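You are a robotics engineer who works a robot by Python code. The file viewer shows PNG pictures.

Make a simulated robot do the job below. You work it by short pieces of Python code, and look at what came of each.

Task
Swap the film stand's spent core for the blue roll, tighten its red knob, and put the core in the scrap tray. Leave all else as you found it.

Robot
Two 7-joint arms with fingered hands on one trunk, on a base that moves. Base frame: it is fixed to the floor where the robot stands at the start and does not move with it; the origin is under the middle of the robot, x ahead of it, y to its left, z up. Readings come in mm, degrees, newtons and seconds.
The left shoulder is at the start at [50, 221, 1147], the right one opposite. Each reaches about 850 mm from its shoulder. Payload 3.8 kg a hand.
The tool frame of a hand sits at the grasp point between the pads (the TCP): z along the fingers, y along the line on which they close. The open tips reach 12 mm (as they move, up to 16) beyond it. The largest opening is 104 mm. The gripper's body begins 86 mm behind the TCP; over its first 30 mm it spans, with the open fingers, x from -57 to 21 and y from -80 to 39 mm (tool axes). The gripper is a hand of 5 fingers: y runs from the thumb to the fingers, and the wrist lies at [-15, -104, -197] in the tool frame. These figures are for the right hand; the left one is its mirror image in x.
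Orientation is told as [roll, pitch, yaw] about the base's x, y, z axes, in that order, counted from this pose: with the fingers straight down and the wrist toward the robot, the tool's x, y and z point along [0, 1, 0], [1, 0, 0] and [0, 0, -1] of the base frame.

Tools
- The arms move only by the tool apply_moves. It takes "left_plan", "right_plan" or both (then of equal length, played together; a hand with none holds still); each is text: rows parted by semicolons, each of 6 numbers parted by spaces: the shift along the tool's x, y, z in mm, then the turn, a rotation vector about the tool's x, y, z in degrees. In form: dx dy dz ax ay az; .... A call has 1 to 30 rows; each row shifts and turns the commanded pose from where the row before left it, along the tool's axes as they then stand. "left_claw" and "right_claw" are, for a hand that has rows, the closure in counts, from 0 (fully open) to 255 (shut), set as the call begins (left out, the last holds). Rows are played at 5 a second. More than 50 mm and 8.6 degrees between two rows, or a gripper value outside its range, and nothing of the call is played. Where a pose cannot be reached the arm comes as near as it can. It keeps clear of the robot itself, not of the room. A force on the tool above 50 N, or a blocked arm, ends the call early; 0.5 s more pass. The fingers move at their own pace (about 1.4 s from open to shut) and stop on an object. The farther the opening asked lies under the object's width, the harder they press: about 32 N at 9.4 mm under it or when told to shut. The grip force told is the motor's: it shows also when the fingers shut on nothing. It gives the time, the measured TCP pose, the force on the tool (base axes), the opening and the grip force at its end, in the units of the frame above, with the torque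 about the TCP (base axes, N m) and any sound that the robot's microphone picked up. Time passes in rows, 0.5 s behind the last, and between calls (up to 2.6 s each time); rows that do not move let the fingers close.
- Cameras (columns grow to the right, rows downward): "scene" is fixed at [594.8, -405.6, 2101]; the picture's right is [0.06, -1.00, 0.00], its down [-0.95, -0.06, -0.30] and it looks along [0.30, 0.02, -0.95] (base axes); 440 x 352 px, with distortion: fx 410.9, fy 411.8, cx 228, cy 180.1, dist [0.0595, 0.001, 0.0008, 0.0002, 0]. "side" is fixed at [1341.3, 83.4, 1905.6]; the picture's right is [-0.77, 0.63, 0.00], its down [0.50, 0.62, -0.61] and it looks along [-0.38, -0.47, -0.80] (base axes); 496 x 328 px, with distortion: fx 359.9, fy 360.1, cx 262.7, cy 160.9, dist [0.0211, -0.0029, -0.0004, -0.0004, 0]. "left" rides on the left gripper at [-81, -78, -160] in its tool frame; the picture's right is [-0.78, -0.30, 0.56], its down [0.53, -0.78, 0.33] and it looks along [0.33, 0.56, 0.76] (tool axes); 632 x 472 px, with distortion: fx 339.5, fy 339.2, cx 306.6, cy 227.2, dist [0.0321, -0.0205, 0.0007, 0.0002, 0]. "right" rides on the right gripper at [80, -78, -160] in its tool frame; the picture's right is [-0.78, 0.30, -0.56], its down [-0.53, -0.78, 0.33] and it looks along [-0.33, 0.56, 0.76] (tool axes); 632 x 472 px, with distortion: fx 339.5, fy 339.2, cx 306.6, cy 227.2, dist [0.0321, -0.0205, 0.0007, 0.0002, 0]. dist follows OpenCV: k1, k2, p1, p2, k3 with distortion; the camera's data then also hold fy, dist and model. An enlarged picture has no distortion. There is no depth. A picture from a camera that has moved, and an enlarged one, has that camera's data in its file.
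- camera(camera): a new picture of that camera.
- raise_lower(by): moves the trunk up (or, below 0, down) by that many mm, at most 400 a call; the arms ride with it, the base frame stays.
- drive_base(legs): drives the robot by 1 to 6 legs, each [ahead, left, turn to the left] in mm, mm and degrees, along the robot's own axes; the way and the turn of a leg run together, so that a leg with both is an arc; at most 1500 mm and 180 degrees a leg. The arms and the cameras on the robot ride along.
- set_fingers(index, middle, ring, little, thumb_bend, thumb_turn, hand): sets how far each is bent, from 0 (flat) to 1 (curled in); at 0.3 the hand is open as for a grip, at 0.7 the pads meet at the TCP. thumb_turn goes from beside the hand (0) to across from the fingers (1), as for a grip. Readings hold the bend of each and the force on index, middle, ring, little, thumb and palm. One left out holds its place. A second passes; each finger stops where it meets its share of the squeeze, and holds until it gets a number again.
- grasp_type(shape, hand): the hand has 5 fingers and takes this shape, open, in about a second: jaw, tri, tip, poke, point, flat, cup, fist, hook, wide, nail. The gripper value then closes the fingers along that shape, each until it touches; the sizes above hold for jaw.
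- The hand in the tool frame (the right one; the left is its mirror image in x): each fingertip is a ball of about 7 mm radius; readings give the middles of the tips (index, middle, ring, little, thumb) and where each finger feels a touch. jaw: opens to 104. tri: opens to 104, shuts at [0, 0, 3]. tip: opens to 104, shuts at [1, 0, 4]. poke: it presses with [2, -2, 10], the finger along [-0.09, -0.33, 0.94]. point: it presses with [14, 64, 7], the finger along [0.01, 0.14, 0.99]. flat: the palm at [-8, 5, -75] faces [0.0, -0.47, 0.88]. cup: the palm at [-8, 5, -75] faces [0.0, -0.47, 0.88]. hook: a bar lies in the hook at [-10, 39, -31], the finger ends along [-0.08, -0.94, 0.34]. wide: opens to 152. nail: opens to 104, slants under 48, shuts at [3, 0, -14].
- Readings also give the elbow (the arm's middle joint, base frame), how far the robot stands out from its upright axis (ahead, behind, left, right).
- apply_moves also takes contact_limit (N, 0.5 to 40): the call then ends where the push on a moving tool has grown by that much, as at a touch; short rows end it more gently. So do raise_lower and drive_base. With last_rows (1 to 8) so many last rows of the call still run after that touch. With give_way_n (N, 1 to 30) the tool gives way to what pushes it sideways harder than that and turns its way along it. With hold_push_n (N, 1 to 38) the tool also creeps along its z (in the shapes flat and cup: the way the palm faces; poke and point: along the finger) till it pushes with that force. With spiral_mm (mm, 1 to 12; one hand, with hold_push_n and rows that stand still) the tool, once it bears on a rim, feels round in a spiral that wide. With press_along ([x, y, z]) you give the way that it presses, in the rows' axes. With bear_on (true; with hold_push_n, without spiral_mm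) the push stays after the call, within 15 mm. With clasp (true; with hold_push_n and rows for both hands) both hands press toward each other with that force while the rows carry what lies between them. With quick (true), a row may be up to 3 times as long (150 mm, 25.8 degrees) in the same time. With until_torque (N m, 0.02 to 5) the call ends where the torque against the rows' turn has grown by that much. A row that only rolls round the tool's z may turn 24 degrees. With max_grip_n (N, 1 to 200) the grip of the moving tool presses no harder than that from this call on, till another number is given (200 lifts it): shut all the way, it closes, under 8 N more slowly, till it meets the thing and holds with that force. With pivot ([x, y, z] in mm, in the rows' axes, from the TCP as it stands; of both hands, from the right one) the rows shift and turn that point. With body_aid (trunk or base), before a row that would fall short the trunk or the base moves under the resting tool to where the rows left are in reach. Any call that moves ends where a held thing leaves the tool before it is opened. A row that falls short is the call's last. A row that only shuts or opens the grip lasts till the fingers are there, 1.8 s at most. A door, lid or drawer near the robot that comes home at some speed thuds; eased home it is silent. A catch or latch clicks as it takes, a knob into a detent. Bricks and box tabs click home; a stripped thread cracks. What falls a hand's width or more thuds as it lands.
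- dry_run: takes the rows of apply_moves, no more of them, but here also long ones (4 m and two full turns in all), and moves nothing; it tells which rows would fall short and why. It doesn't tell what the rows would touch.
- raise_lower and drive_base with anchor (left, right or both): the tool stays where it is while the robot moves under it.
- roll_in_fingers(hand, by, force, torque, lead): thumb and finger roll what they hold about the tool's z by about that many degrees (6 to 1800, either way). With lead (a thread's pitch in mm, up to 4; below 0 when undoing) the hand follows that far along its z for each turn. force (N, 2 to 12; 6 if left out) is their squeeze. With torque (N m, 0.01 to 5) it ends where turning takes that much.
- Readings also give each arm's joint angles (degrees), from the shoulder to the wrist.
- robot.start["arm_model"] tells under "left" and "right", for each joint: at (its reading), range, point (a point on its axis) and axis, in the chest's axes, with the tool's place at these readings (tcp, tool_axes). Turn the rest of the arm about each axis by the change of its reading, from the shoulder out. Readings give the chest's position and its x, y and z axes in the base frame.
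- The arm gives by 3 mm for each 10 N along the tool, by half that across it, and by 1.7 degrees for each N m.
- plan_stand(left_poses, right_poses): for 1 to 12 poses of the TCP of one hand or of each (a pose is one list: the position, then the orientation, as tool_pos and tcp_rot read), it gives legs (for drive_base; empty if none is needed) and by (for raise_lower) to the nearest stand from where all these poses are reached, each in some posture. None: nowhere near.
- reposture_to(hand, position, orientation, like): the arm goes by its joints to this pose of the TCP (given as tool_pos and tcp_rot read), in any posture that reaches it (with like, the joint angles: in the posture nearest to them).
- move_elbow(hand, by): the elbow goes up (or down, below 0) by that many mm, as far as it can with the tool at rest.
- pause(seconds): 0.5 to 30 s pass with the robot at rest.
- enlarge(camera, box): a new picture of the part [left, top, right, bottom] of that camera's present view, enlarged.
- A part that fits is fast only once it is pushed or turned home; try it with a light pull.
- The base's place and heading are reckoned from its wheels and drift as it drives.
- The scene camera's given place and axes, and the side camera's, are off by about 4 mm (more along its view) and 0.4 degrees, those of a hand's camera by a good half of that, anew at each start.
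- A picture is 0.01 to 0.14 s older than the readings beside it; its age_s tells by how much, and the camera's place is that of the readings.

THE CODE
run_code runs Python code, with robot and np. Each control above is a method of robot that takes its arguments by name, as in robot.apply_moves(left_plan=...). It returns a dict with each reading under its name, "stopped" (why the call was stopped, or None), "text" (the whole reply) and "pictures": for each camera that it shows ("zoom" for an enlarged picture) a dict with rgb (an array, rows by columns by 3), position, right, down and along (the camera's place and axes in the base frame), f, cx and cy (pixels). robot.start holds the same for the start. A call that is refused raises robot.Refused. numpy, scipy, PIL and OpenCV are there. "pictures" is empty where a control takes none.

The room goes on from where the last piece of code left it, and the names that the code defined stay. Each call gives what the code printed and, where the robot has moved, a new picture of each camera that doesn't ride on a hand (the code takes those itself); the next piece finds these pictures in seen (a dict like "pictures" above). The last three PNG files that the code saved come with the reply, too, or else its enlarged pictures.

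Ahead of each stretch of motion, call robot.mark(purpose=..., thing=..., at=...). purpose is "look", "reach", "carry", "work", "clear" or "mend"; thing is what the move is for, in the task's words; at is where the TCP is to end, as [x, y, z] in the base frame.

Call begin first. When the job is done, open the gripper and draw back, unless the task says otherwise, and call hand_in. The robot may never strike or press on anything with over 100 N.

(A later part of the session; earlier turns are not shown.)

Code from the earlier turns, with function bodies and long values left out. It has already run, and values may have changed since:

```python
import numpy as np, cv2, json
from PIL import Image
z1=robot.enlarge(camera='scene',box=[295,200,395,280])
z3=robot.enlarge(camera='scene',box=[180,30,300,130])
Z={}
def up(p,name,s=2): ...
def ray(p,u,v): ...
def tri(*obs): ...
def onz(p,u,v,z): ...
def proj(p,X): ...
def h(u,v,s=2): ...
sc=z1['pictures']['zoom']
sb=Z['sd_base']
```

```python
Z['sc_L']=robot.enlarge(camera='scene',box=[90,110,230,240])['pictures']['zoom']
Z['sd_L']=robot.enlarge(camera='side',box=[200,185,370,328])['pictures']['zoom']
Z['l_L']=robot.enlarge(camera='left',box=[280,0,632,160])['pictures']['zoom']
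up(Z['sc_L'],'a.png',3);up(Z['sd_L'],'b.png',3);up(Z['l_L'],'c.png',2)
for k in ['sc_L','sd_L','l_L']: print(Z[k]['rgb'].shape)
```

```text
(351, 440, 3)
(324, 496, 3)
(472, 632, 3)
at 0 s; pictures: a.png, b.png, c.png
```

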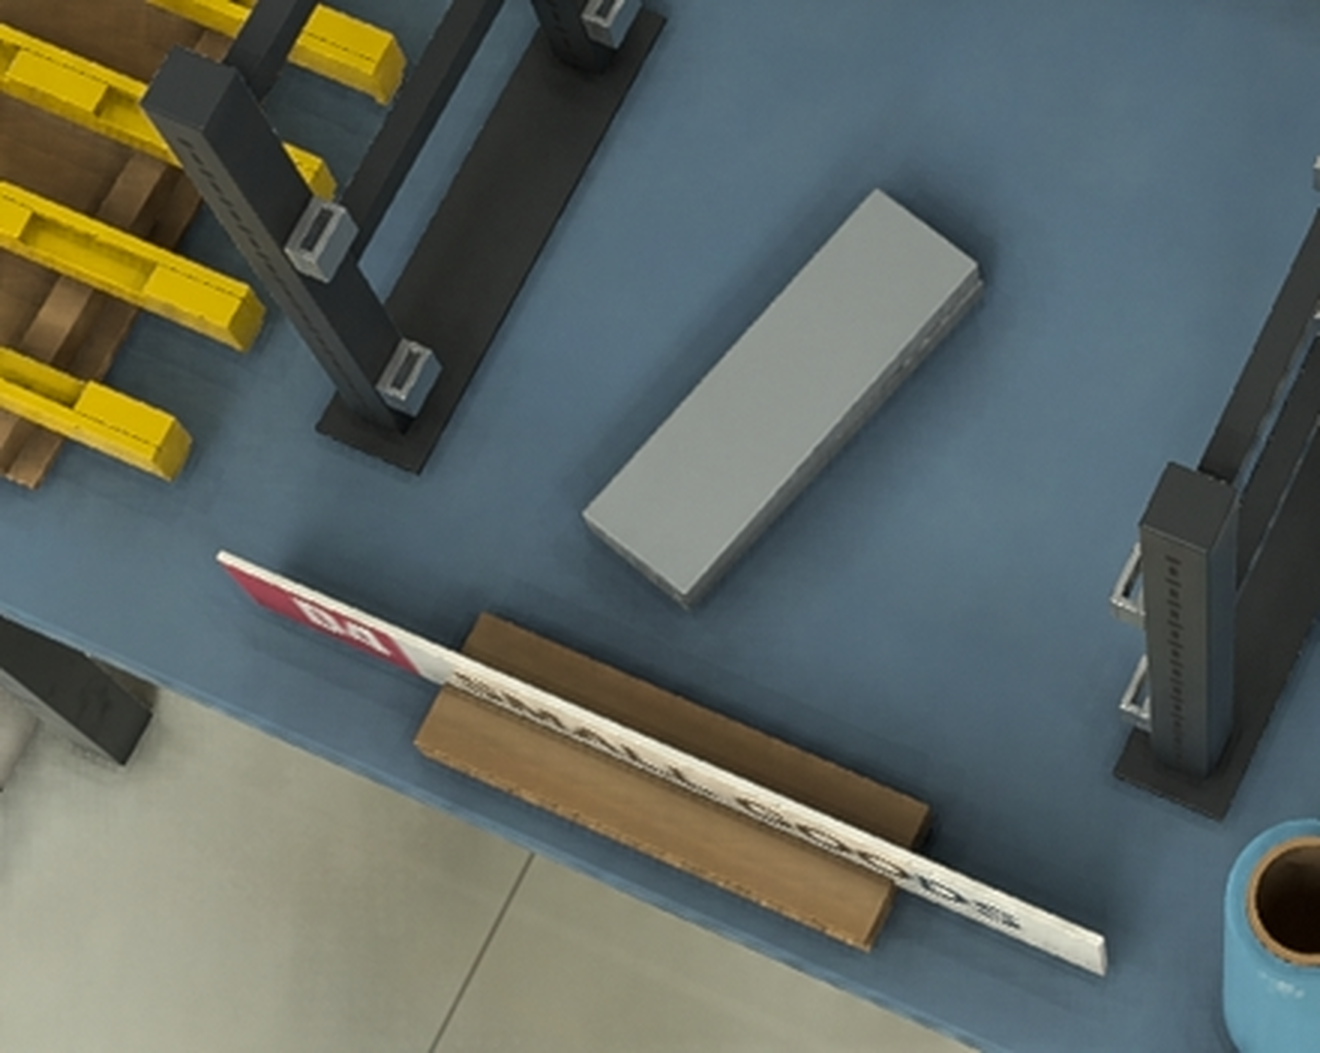

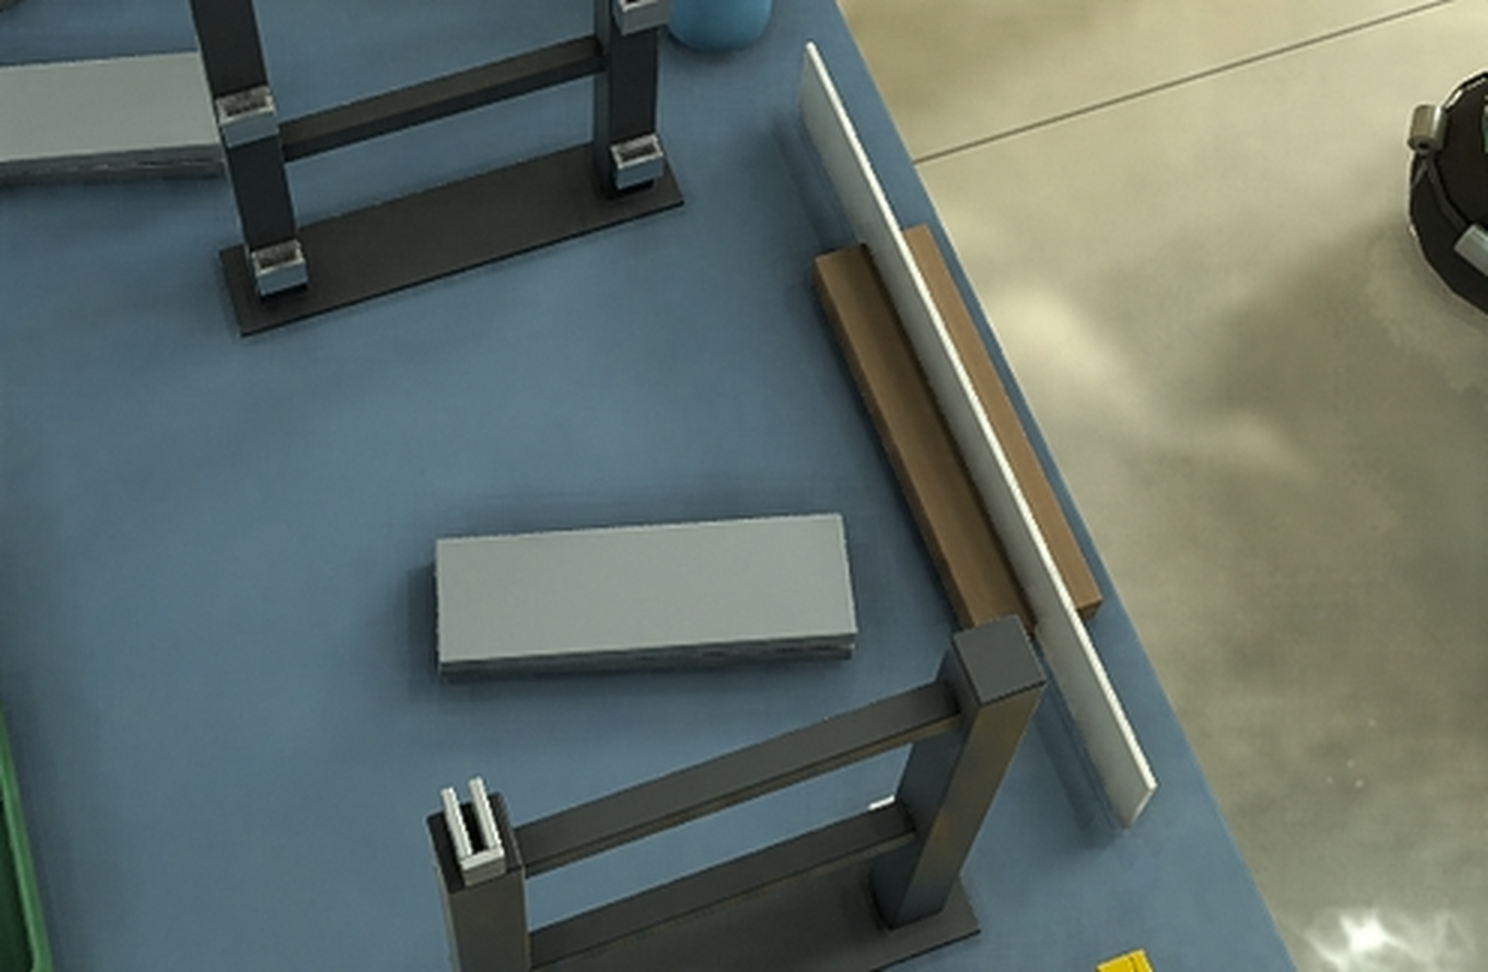

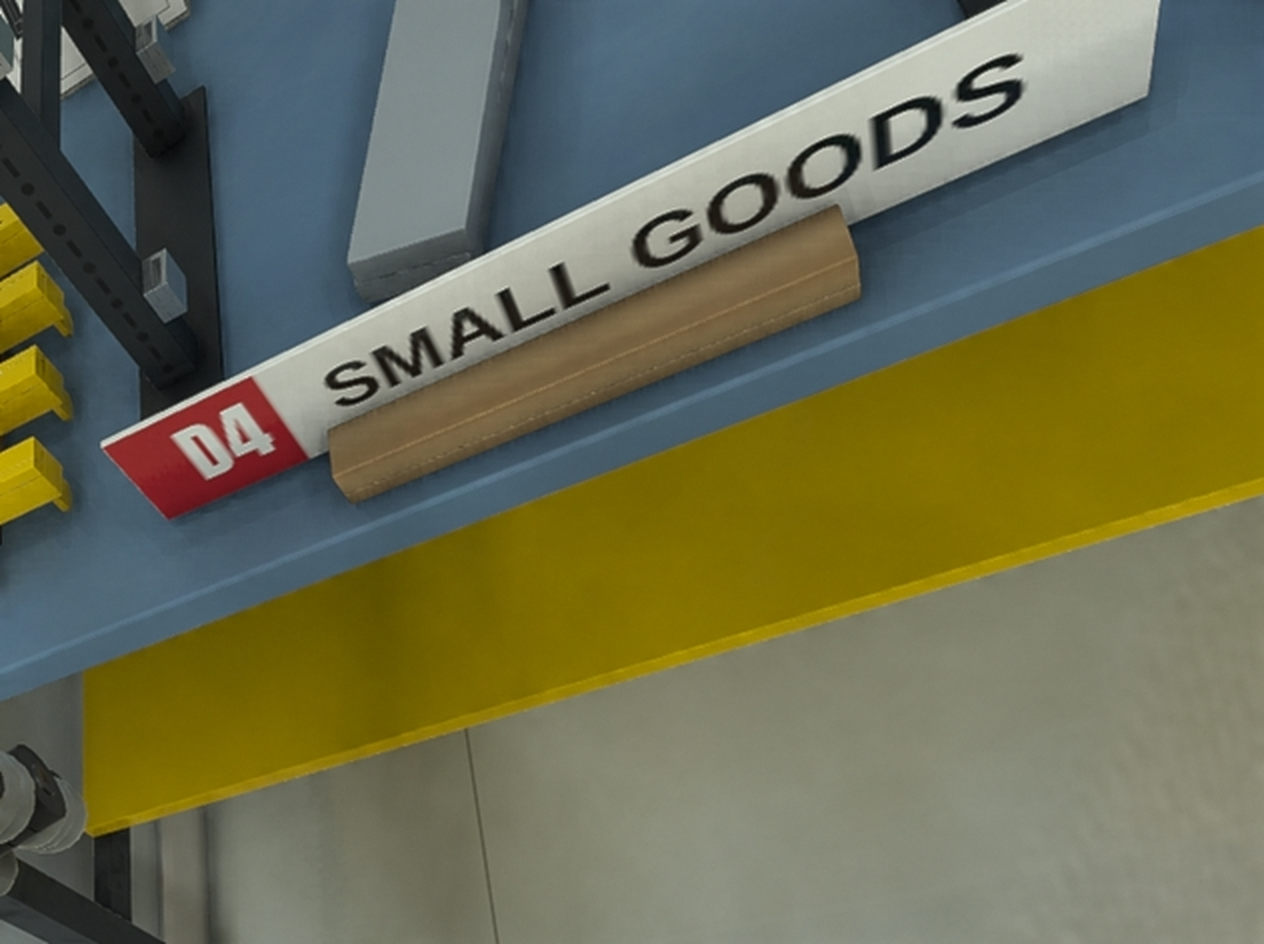

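```python
from scipy.optimize import least_squares
from scipy.spatial.transform import Rotation as Rot
Z['sc1']=sc
camof=lambda k:{'sc':'scene','sd':'side','r_':'right','l_':'left'}[k[:2]]
S={'sc1':1,'sc_pl':3,'sd_pl':3,'r_pl':2,'sc_L':3,'sd_L':3,'l_L':2,'sc_roll':2,'sd_roll':2,'sc_knob':2,'sd_knob':2,'sd_base':2,'r_knob':2}
P={
'Afl':[('sc_pl',695,211),('sd_pl',174,684),('r_pl',994,178)],
'Afr':[('sc_pl',840,307),('sd_pl',184,548),('r_pl',1046,274)],
'Anr':[('sc_pl',506,756),('r_pl',831,283)],
'Anl':[('sc_pl',353,653),('r_pl',772,172)],
'Bfl':[('sc_pl',900,407),('sd_pl',240,470),('r_pl',1065,334)],
'Bfr':[('sc_pl',1079,440),('sd_pl',185,359),('r_pl',1138,420)],
'Bnr':[('sc_pl',996,1001),('sd_pl',636,165),('r_pl',1043,600)],
'Bnl':[('sc_pl',812,966),('sd_pl',695,262),('r_pl',958,508)],
'Ffr':[('sc_pl',242,565),('sd_pl',676,795)],
'Fnl':[('sc_roll',136,128),('sd_pl',1337,727),('r_pl',294,116)],
'Fnr':[('sc_roll',298,197),('r_pl',380,227)],
'Sr':[('sc_roll',122,374),('sd_roll',619,596),('r_pl',296,71)],
'Sl':[('sc_L',221,554),('sd_L',1153,786),('l_L',102,444)],
'Cnl':[('sc_L',584,515),('sd_L',856,632),('l_L',349,263)],
'Cnr':[('sc_L',685,596),('sd_L',840,514),('l_L',465,229)],
'Cfl':[('sc_L',878,189),('sd_L',440,662)],
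'Cfr':[('sc_L',978,264),('sd_L',436,540)],
'Gnl':[('sc_L',317,428),('sd_L',979,932)],
'Gfr':[('sc_L',665,18),('l_L',204,87)],
'Pnl':[('sc_L',1141,524),('sd_roll',378,245)],
'Pnr':[('sc_L',1208,548),('sd_roll',346,174)],
'Pfr':[('sc_L',1236,487),('sd_roll',255,198)],
'Pfl':[('sc_L',1170,463),('sd_roll',287,269)],
'b1':[('sc1',151,114),('sd_base',385,526),('r_pl',995,802)],
'b2':[('sc1',110,225),('sd_base',699,447)],
'b3':[('sc1',227,275),('sd_base',606,222)],
'knob':[('sc_knob',531,295),('sd_knob',399,192),('r_knob',1010,322)],
'roll':[('sc_roll',430,317),('sd_roll',489,147)],
}
cams=['scene','side','right','left']
def corr(p,c):
    # c: dpos(3, base), drot(3, base rotvec deg)
    R=Rot.from_rotvec(np.radians(c[3:])).as_matrix()
    q=dict(p);q['position']=np.array(p['position'])+c[:3]
    for k in ['right','down','along']: q[k]=R@np.array(p[k])
    return q
names=list(P)
X0=np.array([tri(*[(Z[k],*h(u,v,S[k])) for k,u,v in P[n]])[0] for n in names])
def res(x):
    C=x[:24].reshape(4,6);X=x[24:].reshape(-1,3);r=[]
    for i,n in enumerate(names):
        for k,u,v in P[n]:
            q=corr(Z[k],C[cams.index(camof(k))])
            e=proj(q,X[i])[0]-np.array(h(u,v,S[k]))
            dist=np.linalg.norm(X[i]-q['position'])
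            r+=list(e*dist/q['f']/0.5)
    for j,(sp,sr) in enumerate([(4,.3),(4,.3),(2,.17),(2,.17)]):
        r+=list(C[j,:3]/sp)+list(C[j,3:]/sr)
    zs=[X[names.index(n),2] for n in names if n[0] in 'ABC']
    r+=list((np.array(zs)-np.mean(zs))/0.5)
    cb=(X[names.index('b1')]+X[names.index('b3')])/2
    r+=list((cb-X[names.index('knob')])[:2]/0.7)
    return np.array(r)
sol=least_squares(res,np.r_[np.zeros(24),X0.ravel()],loss='soft_l1')
C=sol.x[:24].reshape(4,6);XX=dict(zip(names,sol.x[24:].reshape(-1,3)))
np.set_printoptions(suppress=True,precision=2,linewidth=150)
print(C, np.sqrt(np.mean(sol.fun**2)))
for n in names: print(n,XX[n].round(1))
CC=dict(zip(cams,C))
```

```text
[[-2.8  -0.2   7.68  0.01 -0.17 -0.23]
 [-3.53  0.36 -0.16  0.26  0.26 -0.07]
 [ 3.01 -0.08 -0.88  0.08  0.13  0.01]
 [-0.44  0.04 -0.04 -0.01  0.04  0.  ]] 0.6286188789369344
Afl [1227.8 -607.2  834.7]
Afr [1197.7 -652.5  834.5]
Anr [1045.  -551.7  834.6]
Anl [1075.2 -506.2  835.1]
Bfl [1165.3 -670.8  834.5]
Bfr [1157.  -725.5  834.7]
Bnr [ 976.8 -696.9  834.7]
Bnl [ 984.8 -643.6  834.4]
Ffr [1111.6 -473.1  810.3]
Fnl [ 915.8 -349.1  809. ]
Fnr [ 900.3 -393.8  808.5]
Sr [ 835.2 -352.   874.2]
Sl [967.2   0.6 875.6]
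Cnl [1004.8 -130.   834.7]
Cnr [ 973.3 -173.8  834.4]
Cfl [1154.3 -235.1  834.4]
Cfr [1122.8 -279.6  834.7]
Gnl [1043.9   -9.7  810.5]
Gfr [1238.9 -133.4  811.3]
Pnl [ 924.4 -364.8 1104.6]
Pnr [ 917.1 -386.2 1105.5]
Pfr [ 938.5 -394.3 1104.9]
Pfl [ 945.7 -373.  1104.2]
b1 [ 868.8 -709.8  818.5]
b2 [ 787.  -679.5  818.8]
b3 [ 756.7 -760.9  819.4]
knob [ 812.8 -735.  1062.1]
roll [ 827.5 -426.8 1005.6]
at 0 s; pictures: none, as the robot has not moved
```

```python
def cz(p,cam): return corr(p,CC[cam])
SC=cz(robot.start['pictures']['scene'],'scene');SD=cz(robot.start['pictures']['side'],'side');RC=cz(robot.start['pictures']['right'],'right')
zt=806
print('table corners (scene)',[onz(SC,*h(u,v,3),zt) for u,v in [(1057,922),(1238,386),(0,452),(192,156)]])
print('table corners (side)',[onz(SD,u,v,zt) for u,v in [(261.5,110),(108.5,146)]])
print(tri((SC,*h(1057,922,3)),(cz(Z['sd_base'],'side'),*h(925,16))),tri((SC,*h(1238,386,3)),(SD,108.5,146)))
Z['sc_tray']=z3['pictures']['zoom']
Z['sd_tray']=robot.enlarge(camera='side',box=[90,228,240,328])['pictures']['zoom']
Z['sd_rack']=robot.enlarge(camera='side',box=[130,0,460,215])['pictures']['zoom']
Z['sc_rack']=robot.enlarge(camera='scene',box=[240,160,440,352])['pictures']['zoom']
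up(Z['sd_tray'],'a.png',2);up(Z['sd_rack'],'b.png',3);up(Z['sc_rack'],'c.png',3)
```

```text
table corners (scene) [array([ 629.9, -776.1,  806. ]), array([ 1227.9, -1000.6,   806. ]), array([1066.1,  386.6,  806. ]), array([1459.8,  243.1,  806. ])]
table corners (side) [array([ 632.7, -775.5,  806. ]), array([1227.3, -997.9,  806. ])]
(array([ 629.9, -775.2,  809.8]), [0.1, 0.1]) (array([ 1227.7, -1000.3,   804.7]), [1.0, 1.0])
at 0 s; pictures: a.png, b.png, c.png
```

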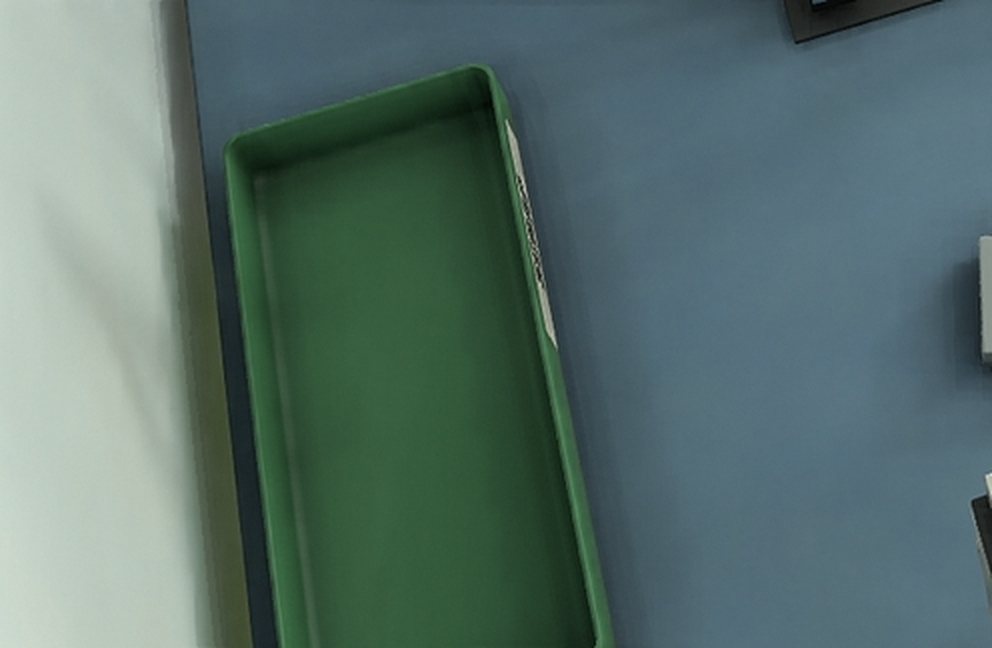

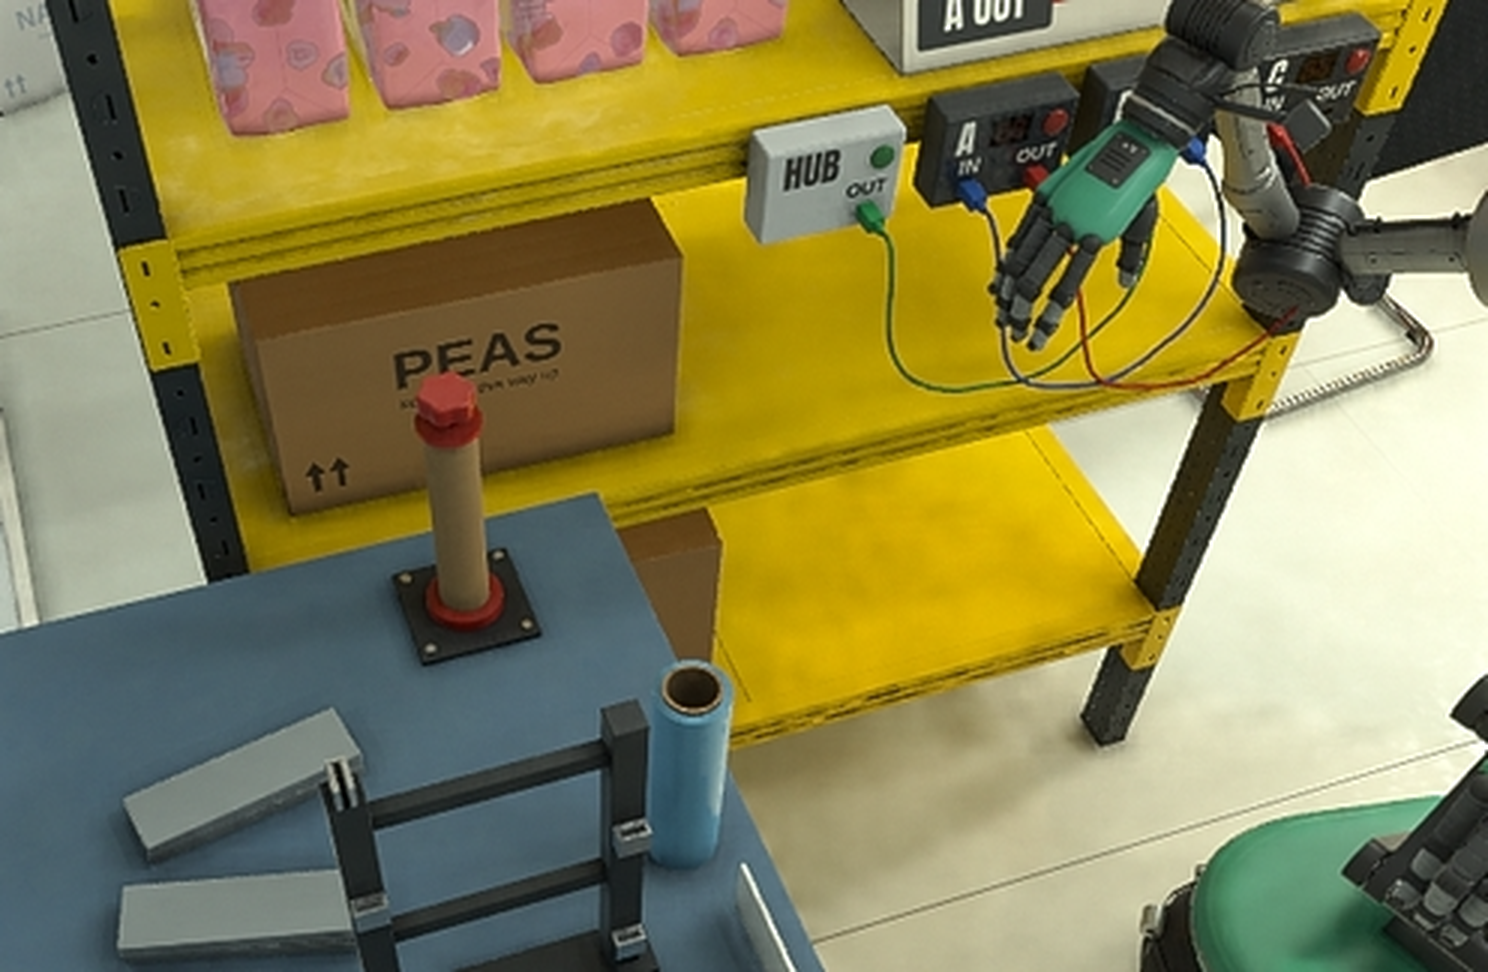

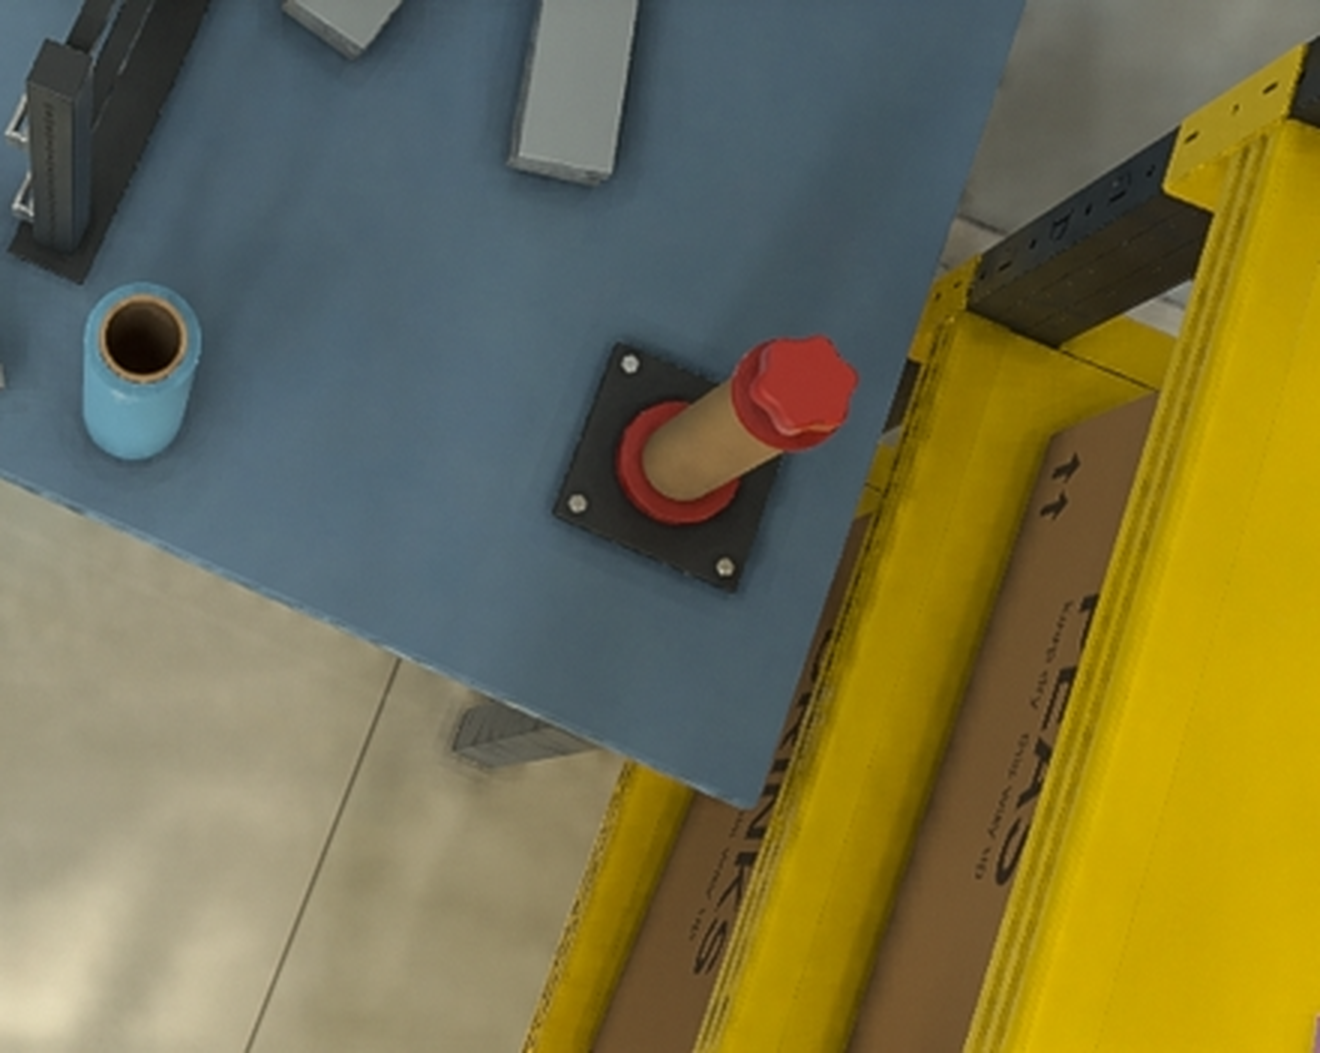

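```python
ZC={k:cz(v,camof(k)) for k,v in Z.items()}
O=np.array([630.,-775.5,0]); yawT=np.degrees(np.arctan2(-1000.3+775.5,1227.7-630))
print('yaw',yawT, np.degrees(np.arctan2(386.6+776.1,1066.1-629.9))-90)
yawT=-20.55
RT=Rot.from_euler('z',yawT,degrees=True).as_matrix()
def toT(X): return (RT.T@(np.array(X,float)-O)).round(1)
def frT(X): return RT@np.array(X,float)+O
for n in names: print(n,toT(XX[n]))
print('robot',toT([0,0,0]))
# rack
a=tri((ZC['sc_rack'],*h(1303,45,3)),(ZC['sd_rack'],*h(120,250,3)));print('rack post bracket top far',a,toT(a[0]))
a=tri((ZC['sc_rack'],*h(1166,190,3)),(ZC['sd_rack'],*h(200,362,3)));print('rack post bracket bot near',a,toT(a[0]))
a=onz(ZC['sd_rack'],*h(1100,746,3),0);print('rack foot',toT(a),toT(onz(ZC['sd_rack'],*h(1122,742,3),0)))
a=onz(ZC['sc_rack'],*h(453,750,3),0);print('table foot',toT(a),toT(onz(ZC['sc_rack'],*h(490,768,3),0)))
# tray
a=tri((ZC['sc_tray'],357,165),(ZC['sd_tray'],*h(228,141)));print('tray far right',a,toT(a[0]))
a=tri((ZC['sc_tray'],315,270),(ZC['sd_tray'],*h(484,66)));print('tray near right',a,toT(a[0]))
zr=a[0][2]
print([toT(onz(ZC['sc_tray'],u,v,zr)) for u,v in [(96,66),(45,164),(359,163),(316,273)]])
# instructions card
print('card',[toT(onz(SC,*h(u,v,3),806)) for u,v in [(192,156),(505,280),(573,155)]])
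```

```text
yaw -20.61170275915503 -20.564145318422035
Afl [500.6 367.4 834.7]
Afr [488.4 314.4 834.5]
Anr [310.  355.3 834.6]
Anl [322.3 408.4 835.1]
Bfl [464.5 286.  834.5]
Bfr [475.9 231.8 834.7]
Bnr [297.1 195.3 834.7]
Bnl [285.9 248.1 834.4]
Ffr [344.8 452.2 810.3]
Fnl [118.  499.6 809. ]
Fnr [119.1 452.3 808.5]
Sr [ 43.5 468.6 874.2]
Sl [ 43.3 845.1 875.6]
Cnl [124.4 736.  834.7]
Cnr [110.2 683.9 834.4]
Cfl [301.2 690.1 834.4]
Cfr [287.3 637.3 834.7]
Gnl [118.7 862.3 810.5]
Gfr [344.8 814.9 811.3]
Pnl [ 131.5  487.9 1104.6]
Pnr [ 132.2  465.3 1105.5]
Pfr [ 155.1  465.2 1104.9]
Pfl [ 154.4  487.7 1104.2]
b1 [200.6 145.3 818.5]
b2 [113.3 145.  818.8]
b3 [113.6  58.1 819.4]
knob [ 156.9  102.  1062.1]
roll [  62.5  395.8 1005.6]
robot [-862.1  505.     0. ]
rack post bracket top far (array([ 962.2, -936.7, 1144.7]), [0.6, 0.6]) [ 367.6  -34.3 1144.7]
rack post bracket bot near (array([ 926.5, -925.4, 1026.6]), [0.4, 0.4]) [ 330.3  -36.3 1026.6]
rack foot [-797.4  -53.     0. ] [-831.7  -49.3    0. ]
table foot [39.4 53.6  0. ] [38.2 18.   0. ]
tray far right (array([1374.9, -536.9,  851.3]), [0.3, 0.3]) [613.7 484.9 851.3]
tray near right (array([1261.1, -499. ,  843.8]), [1.1, 1.1]) [493.9 480.4 843.8]
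[array([617.9, 769.7, 843.8]), array([494.8, 768.3, 843.8]), array([621.5, 484.6, 843.8]), array([492.3, 477.8, 843.8])]
card [array([ 419.4, 1245.1,  806. ]), array([424.1, 826.8, 806. ]), array([611.2, 826.3, 806. ])]
at 0 s; pictures: none, as the robot has not moved
```

```python
def circ(c,r,z,n=90):
    t=np.linspace(0,2*np.pi,n);return np.stack([c[0]+r*np.cos(t),c[1]+r*np.sin(t),np.full(n,z)],1)
def overlay(p,curves,name,s=2,col=(0,255,0)):
    im=cv2.resize(p['rgb'],None,fx=s,fy=s,interpolation=cv2.INTER_CUBIC).copy()
    for c in curves:
        q=(proj(p,c)+.5)*s-.5
        for a in q: cv2.circle(im,(int(round(a[0]*16)),int(round(a[1]*16))),16,col,-1,cv2.LINE_AA,4)
    Image.fromarray(im).save(name)
def fitcirc(obs,x0,fix=None):
    # obs: list of (pic,u,v) points on a horizontal circle; x=(cx,cy,z,r)
    fix=fix or {}
    free=[i for i in range(4) if i not in fix]
    def full(y):
        x=np.array(x0,float);x[free]=y
        for i in fix:x[i]=fix[i]
        return x
    def f(y):
        x=full(y);r=[]
        for p,u,v in obs:
            o,d=ray(p,u,v);X=o+d*(x[2]-o[2])/d[2];r.append((np.linalg.norm(X[:2]-x[:2])-x[3])*abs(d[2])**.5)
        return r
    s=least_squares(f,np.array(x0,float)[free]);return full(s.x).round(1),np.round(s.fun,1)
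K0=XX['knob'];R0=XX['roll']
o=lambda k,pts:[(ZC[k],*h(u,v,S[k])) for u,v in pts]
print('roll core outer',fitcirc(o('sc_roll',[(430,222),(334,317),(526,317),(430,412)])+o('sd_roll',[(489,86),(410,147),(568,147),(489,209)]),[*R0,24]))
print('roll core inner',fitcirc(o('sc_roll',[(430,236),(348,317),(512,317),(430,398)])+o('sd_roll',[(489,94),(421,147),(557,147),(489,199)]),[*R0,20]))
print('roll film',fitcirc(o('sc_roll',[(430,196),(303,320),(556,320),(430,445)])+o('sd_roll',[(489,74),(385,155),(593,155),(489,238)]),[*R0,30]))
print('flange top',fitcirc(o('sd_knob',[(283,298),(528,290),(406,379)])+o('sc_knob',[(490,445),(372,310),(420,215)])+o('r_knob',[(773,297),(921,540),(790,430)]),[*K0[:2],1025,28]))
print('base disc top',fitcirc(o('sd_base',[(373,352),(622,345),(497,442)])+o('sc_knob',[(250,338),(124,465),(250,590)]),[*K0[:2],826,35]))
overlay(ZC['r_knob'],[circ(K0,25,1060),circ(K0,25,1040),circ(K0,28.5,1026),circ(K0,28.5,1021),circ(K0,23.5,1000),circ(K0,23.5,900),circ(K0,11,1026)],'a.png')
overlay(ZC['sd_knob'],[circ(K0,25,1060),circ(K0,25,1040),circ(K0,28.5,1026),circ(K0,28.5,1021),circ(K0,23.5,1000)],'b.png')
overlay(ZC['sc_knob'],[circ(K0,25,1060),circ(K0,28.5,1026),circ(K0,23.5,826),circ(K0,35,826)],'c.png')
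lob=[(560,193),(641,283),(607,385),(497,398),(422,302),(458,203)]
for u,v in lob:
    X=onz(ZC['sc_knob'],*h(u,v),1060)-K0;print(np.hypot(X[0],X[1]).round(1),np.degrees(np.arctan2(X[1],X[0])).round(1))
for u,v in [(600,237),(621,336),(549,388),(462,345),(441,254),(513,203)]:
    X=onz(ZC['sc_knob'],*h(u,v),1060)-K0;print('valley',np.hypot(X[0],X[1]).round(1),np.degrees(np.arctan2(X[1],X[0])).round(1))
```

```text
roll core outer (array([ 827.6, -426.7, 1006. ,   21.8]), array([ 0.1, -0.1, -0. ,  0. , -0.1, -0. ,  0.1, -0. ]))
roll core inner (array([ 827.5, -426.7, 1006.3,   18.6]), array([ 0. , -0.1, -0.1,  0. , -0.1,  0.1,  0.1, -0.1]))
roll film (array([ 827.5, -426.6, 1002.6,   28.8]), array([ 0. , -0.2,  0. , -0.1,  0.1, -0.1,  0.1,  0.2]))
flange top (array([ 812.9, -735.9, 1032. ,   26.8]), array([-0.1, -0.1,  0.3,  0.5, -0.5,  0.3, -0. , -0.4, -0.2]))
base disc top (array([ 813.6, -734.3,  829.2,   32.9]), array([ 0.3,  1.1,  0.3, -0.2, -0.6, -0.6]))
23.9 -18.2
24.1 -79.9
23.9 -139.1
23.5 161.0
22.9 96.5
24.1 36.6
valley 20.7 -48.8
valley 20.5 -111.4
valley 19.8 -170.2
valley 18.5 127.6
valley 20.0 66.4
valley 20.2 7.5
at 0 s; pictures: a.png, b.png, c.png
```

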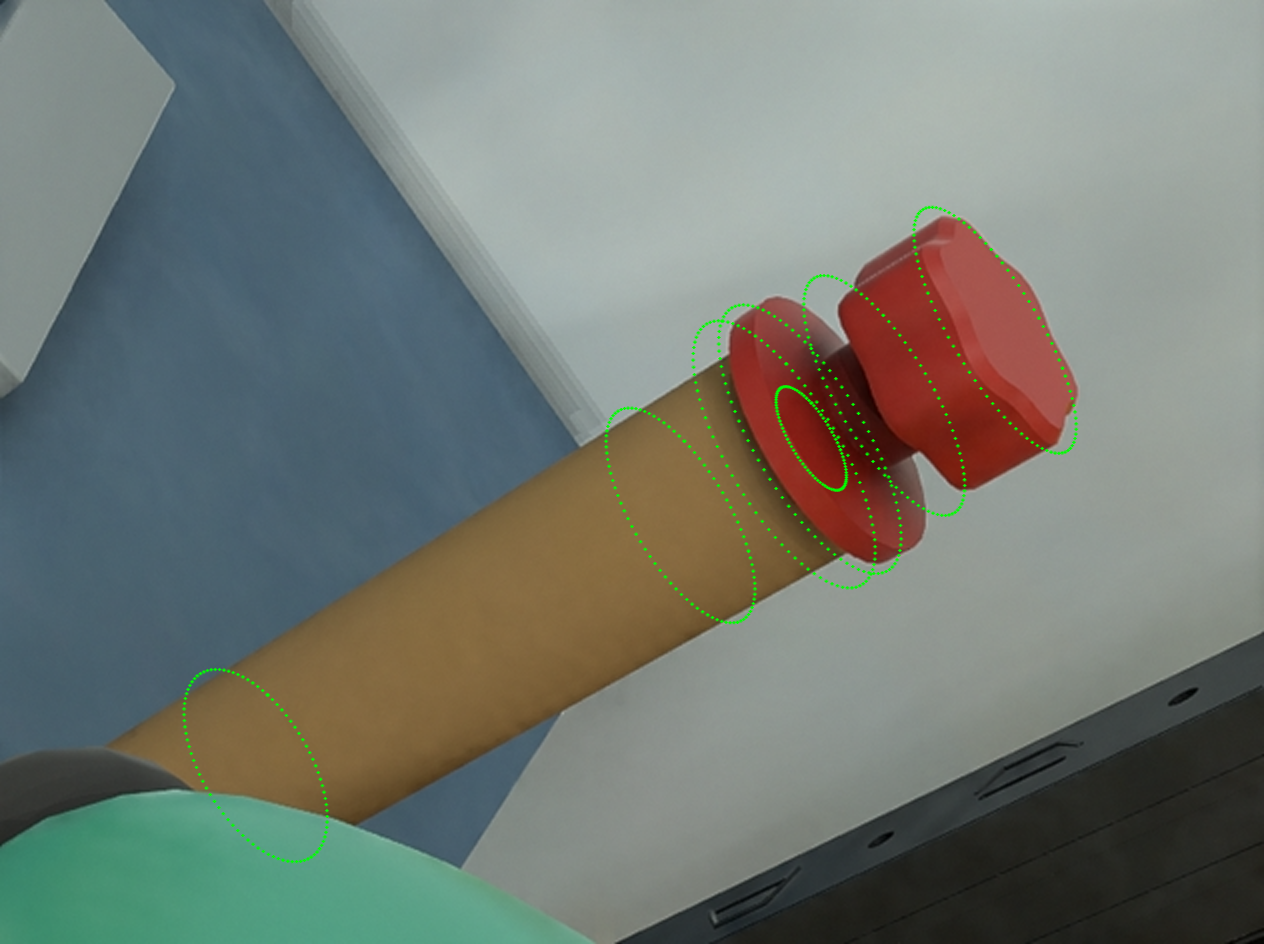

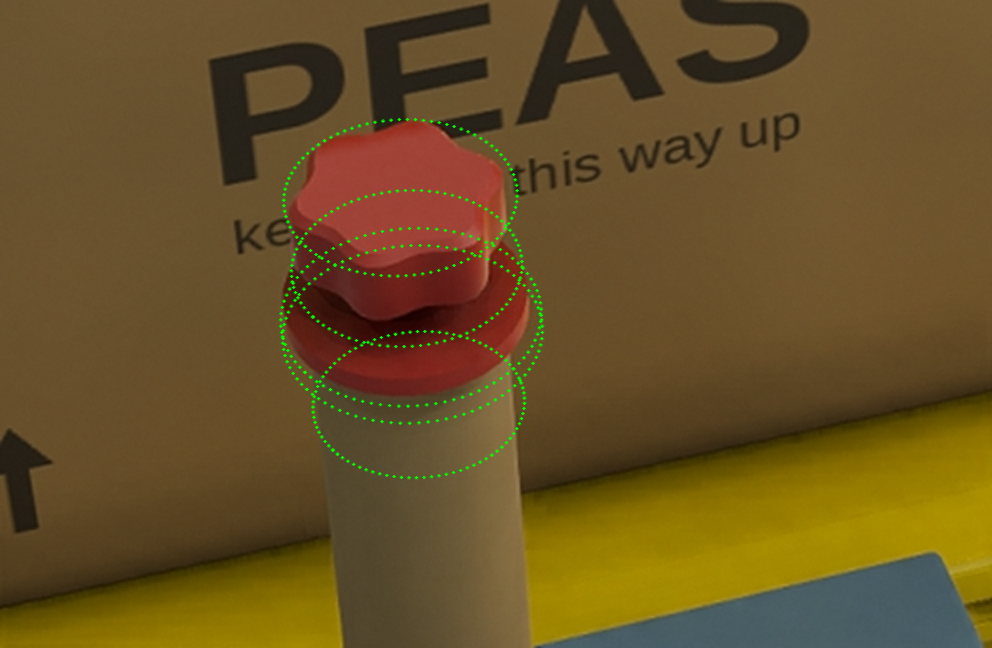

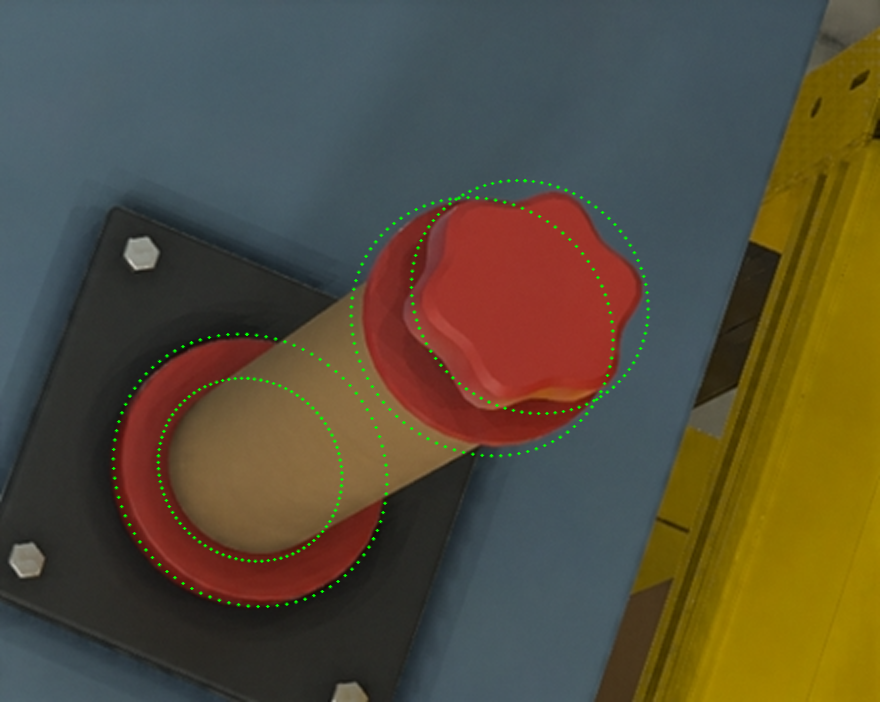

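```python
def onv(p,u,v,vv):
    o,d=ray(p,u,v);oT=RT.T@(o-O);dT=RT.T@d
    return (oT+dT*(vv-oT[1])/dT[1]).round(1)
p=ZC['sd_rack']
a=onv(p,*h(888,104,3),-40);print('hub back top',a,'front',toT(onz(p,*h(905,122,3),a[2])))
print('hub left',onv(p,*h(748,133,3),-40),'hub bottom',onv(p,*h(762,244,3),-5))
print('cables',[onv(p,*h(u,v,3),0) for u,v in [(870,215),(950,390),(1120,385),(1220,260)]])
print('shelf top edge',[onv(p,*h(u,v,3),-45) for u,v in [(185,255),(700,150)]], 'mid shelf',[onv(p,*h(u,v,3),-45) for u,v in [(620,505),(1250,352)]])
# yellow thing below the table
LC=cz(robot.start['pictures']['left'],'left')
for z in [200,400,500,600,650,700,750]:
    print(z,toT(onz(ZC['l_L'],*h(90,836),z)),toT(onz(ZC['l_L'],*h(1264,490),z)),toT(onz(RC,293,263,z)),toT(onz(RC,77,0,z)))
AM=robot.start['arm_model']
def fk(side,q):
    m=AM[side];R=np.eye(3);t=np.zeros(3);pts=[];axs=[]
    for i in range(7):
        p=R@np.array(m['point'][i])+t;a=R@np.array(m['axis'][i]);a/=np.linalg.norm(a)
        pts.append(p);axs.append(a)
        Ri=Rot.from_rotvec(a*np.radians(q[i]-m['at'][i])).as_matrix()
        R=Ri@R;t=Ri@(t-p)+p
    return R@np.array(m['tcp'])+t,R@np.array(m['tool_axes']).T,np.array(pts),np.array(axs)
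R0m=np.array([[0,1,0],[1,0,0],[0,0,-1.]]).T
def rpy2R(r): return Rot.from_euler('xyz',r,degrees=True).as_matrix()@R0m
def R2rpy(R): return Rot.from_matrix(R@R0m.T).as_euler('xyz',degrees=True)
st=robot.start
Rc=np.array(st['chest axes']).T;pc=np.array(st['chest position'])
for s in ['left','right']:
    p,R,pts,axs=fk(s,st[s+'_joint angles']);print(Rc@p+pc,R2rpy(Rc@R),Rc@pts[3]+pc,Rc@pts[5]+pc)
    p,R,pts,axs=fk(s,[0,0,0,0,0,0,0]);print(pts.round(0),axs.round(2),p,R.round(2))
```

```text
hub back top [-268.4  -40.  1139.6] front [-270.6  -11.6 1139.6]
hub left [-142.9  -40.  1137.7] hub bottom [-148.8   -5.  1052.6]
cables [array([-245.3,    0. , 1063.4]), array([-365.4,    0. ,  836.5]), array([-568.3,    0. ,  787.7]), array([-637.3,    0. ,  925.8])]
shelf top edge [array([ 321.8,  -45. , 1122.5]), array([-103.3,  -45. , 1127. ])] mid shelf [array([-40.4, -45. , 738.3]), array([-767.4,  -45. ,  743.2])]
200 [ 245.1 1310.7  200. ] [241.3 303.4 200. ] [251.3   0.1 200. ] [ 256.1 1125.9  200. ]
400 [ 127.9 1175.   400. ] [124.9 363.  400. ] [115.   42.7 400. ] [119.  948.4 400. ]
500 [  69.3 1107.1  500. ] [ 66.6 392.9 500. ] [ 47.   64.1 500. ] [ 50.5 859.6 500. ]
600 [  10.7 1039.2  600. ] [  8.4 422.6 600. ] [-21.1  85.3 600. ] [-18.2 770.9 600. ]
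650 [ -18.6 1005.2  650. ] [-20.7 437.6 650. ] [-55.1  96.  650. ] [-52.3 726.5 650. ]
700 [-47.9 971.3 700. ] [-49.9 452.5 700. ] [-89.1 106.7 700. ] [-86.6 682.1 700. ]
750 [-77.2 937.3 750. ] [-79.  467.3 750. ] [-123.2  117.3  750. ] [-121.   637.7  750. ]
[ 587.82    2.38 1072.18] [-0.04  0.04 -0.  ] [ 325.21  197.45 1043.63] [ 483.51   17.58 1269.49]
[[  40.  152.    0.]
 [  40.  221.    0.]
 [  40.  221.  -87.]
 [  69.  221. -292.]
 [  40.  221. -397.]
 [  40.  221. -620.]
 [  40.  221. -675.]] [[ 0. -1.  0.]
 [ 1.  0.  0.]
 [-0.  0.  1.]
 [ 0. -1.  0.]
 [-0.  0.  1.]
 [-0. -1.  0.]
 [-0.  0.  1.]] [   4.58  205.98 -840.15] [[-0.   0.8 -0.6]
 [ 1.  -0.  -0. ]
 [-0.  -0.6 -0.8]]
[ 366.81 -495.1  1063.78] [-0.    0.01  0.01] [  74.28 -470.48  993.7 ] [ 262.43 -510.21 1261.09]
[[  40. -152.    0.]
 [  40. -221.    0.]
 [  40. -221.  -87.]
 [  69. -221. -292.]
 [  40. -221. -397.]
 [  40. -221. -620.]
 [  40. -221. -675.]] [[ 0. -1.  0.]
 [-1.  0. -0.]
 [ 0. -0. -1.]
 [-0. -1.  0.]
 [ 0.  0. -1.]
 [-0. -1. -0.]
 [ 0.  0. -1.]] [   4.6  -205.88 -840.2 ] [[ 0.   0.8 -0.6]
 [ 1.  -0.   0. ]
 [ 0.  -0.6 -0.8]]
at 0 s; pictures: none, as the robot has not moved
```

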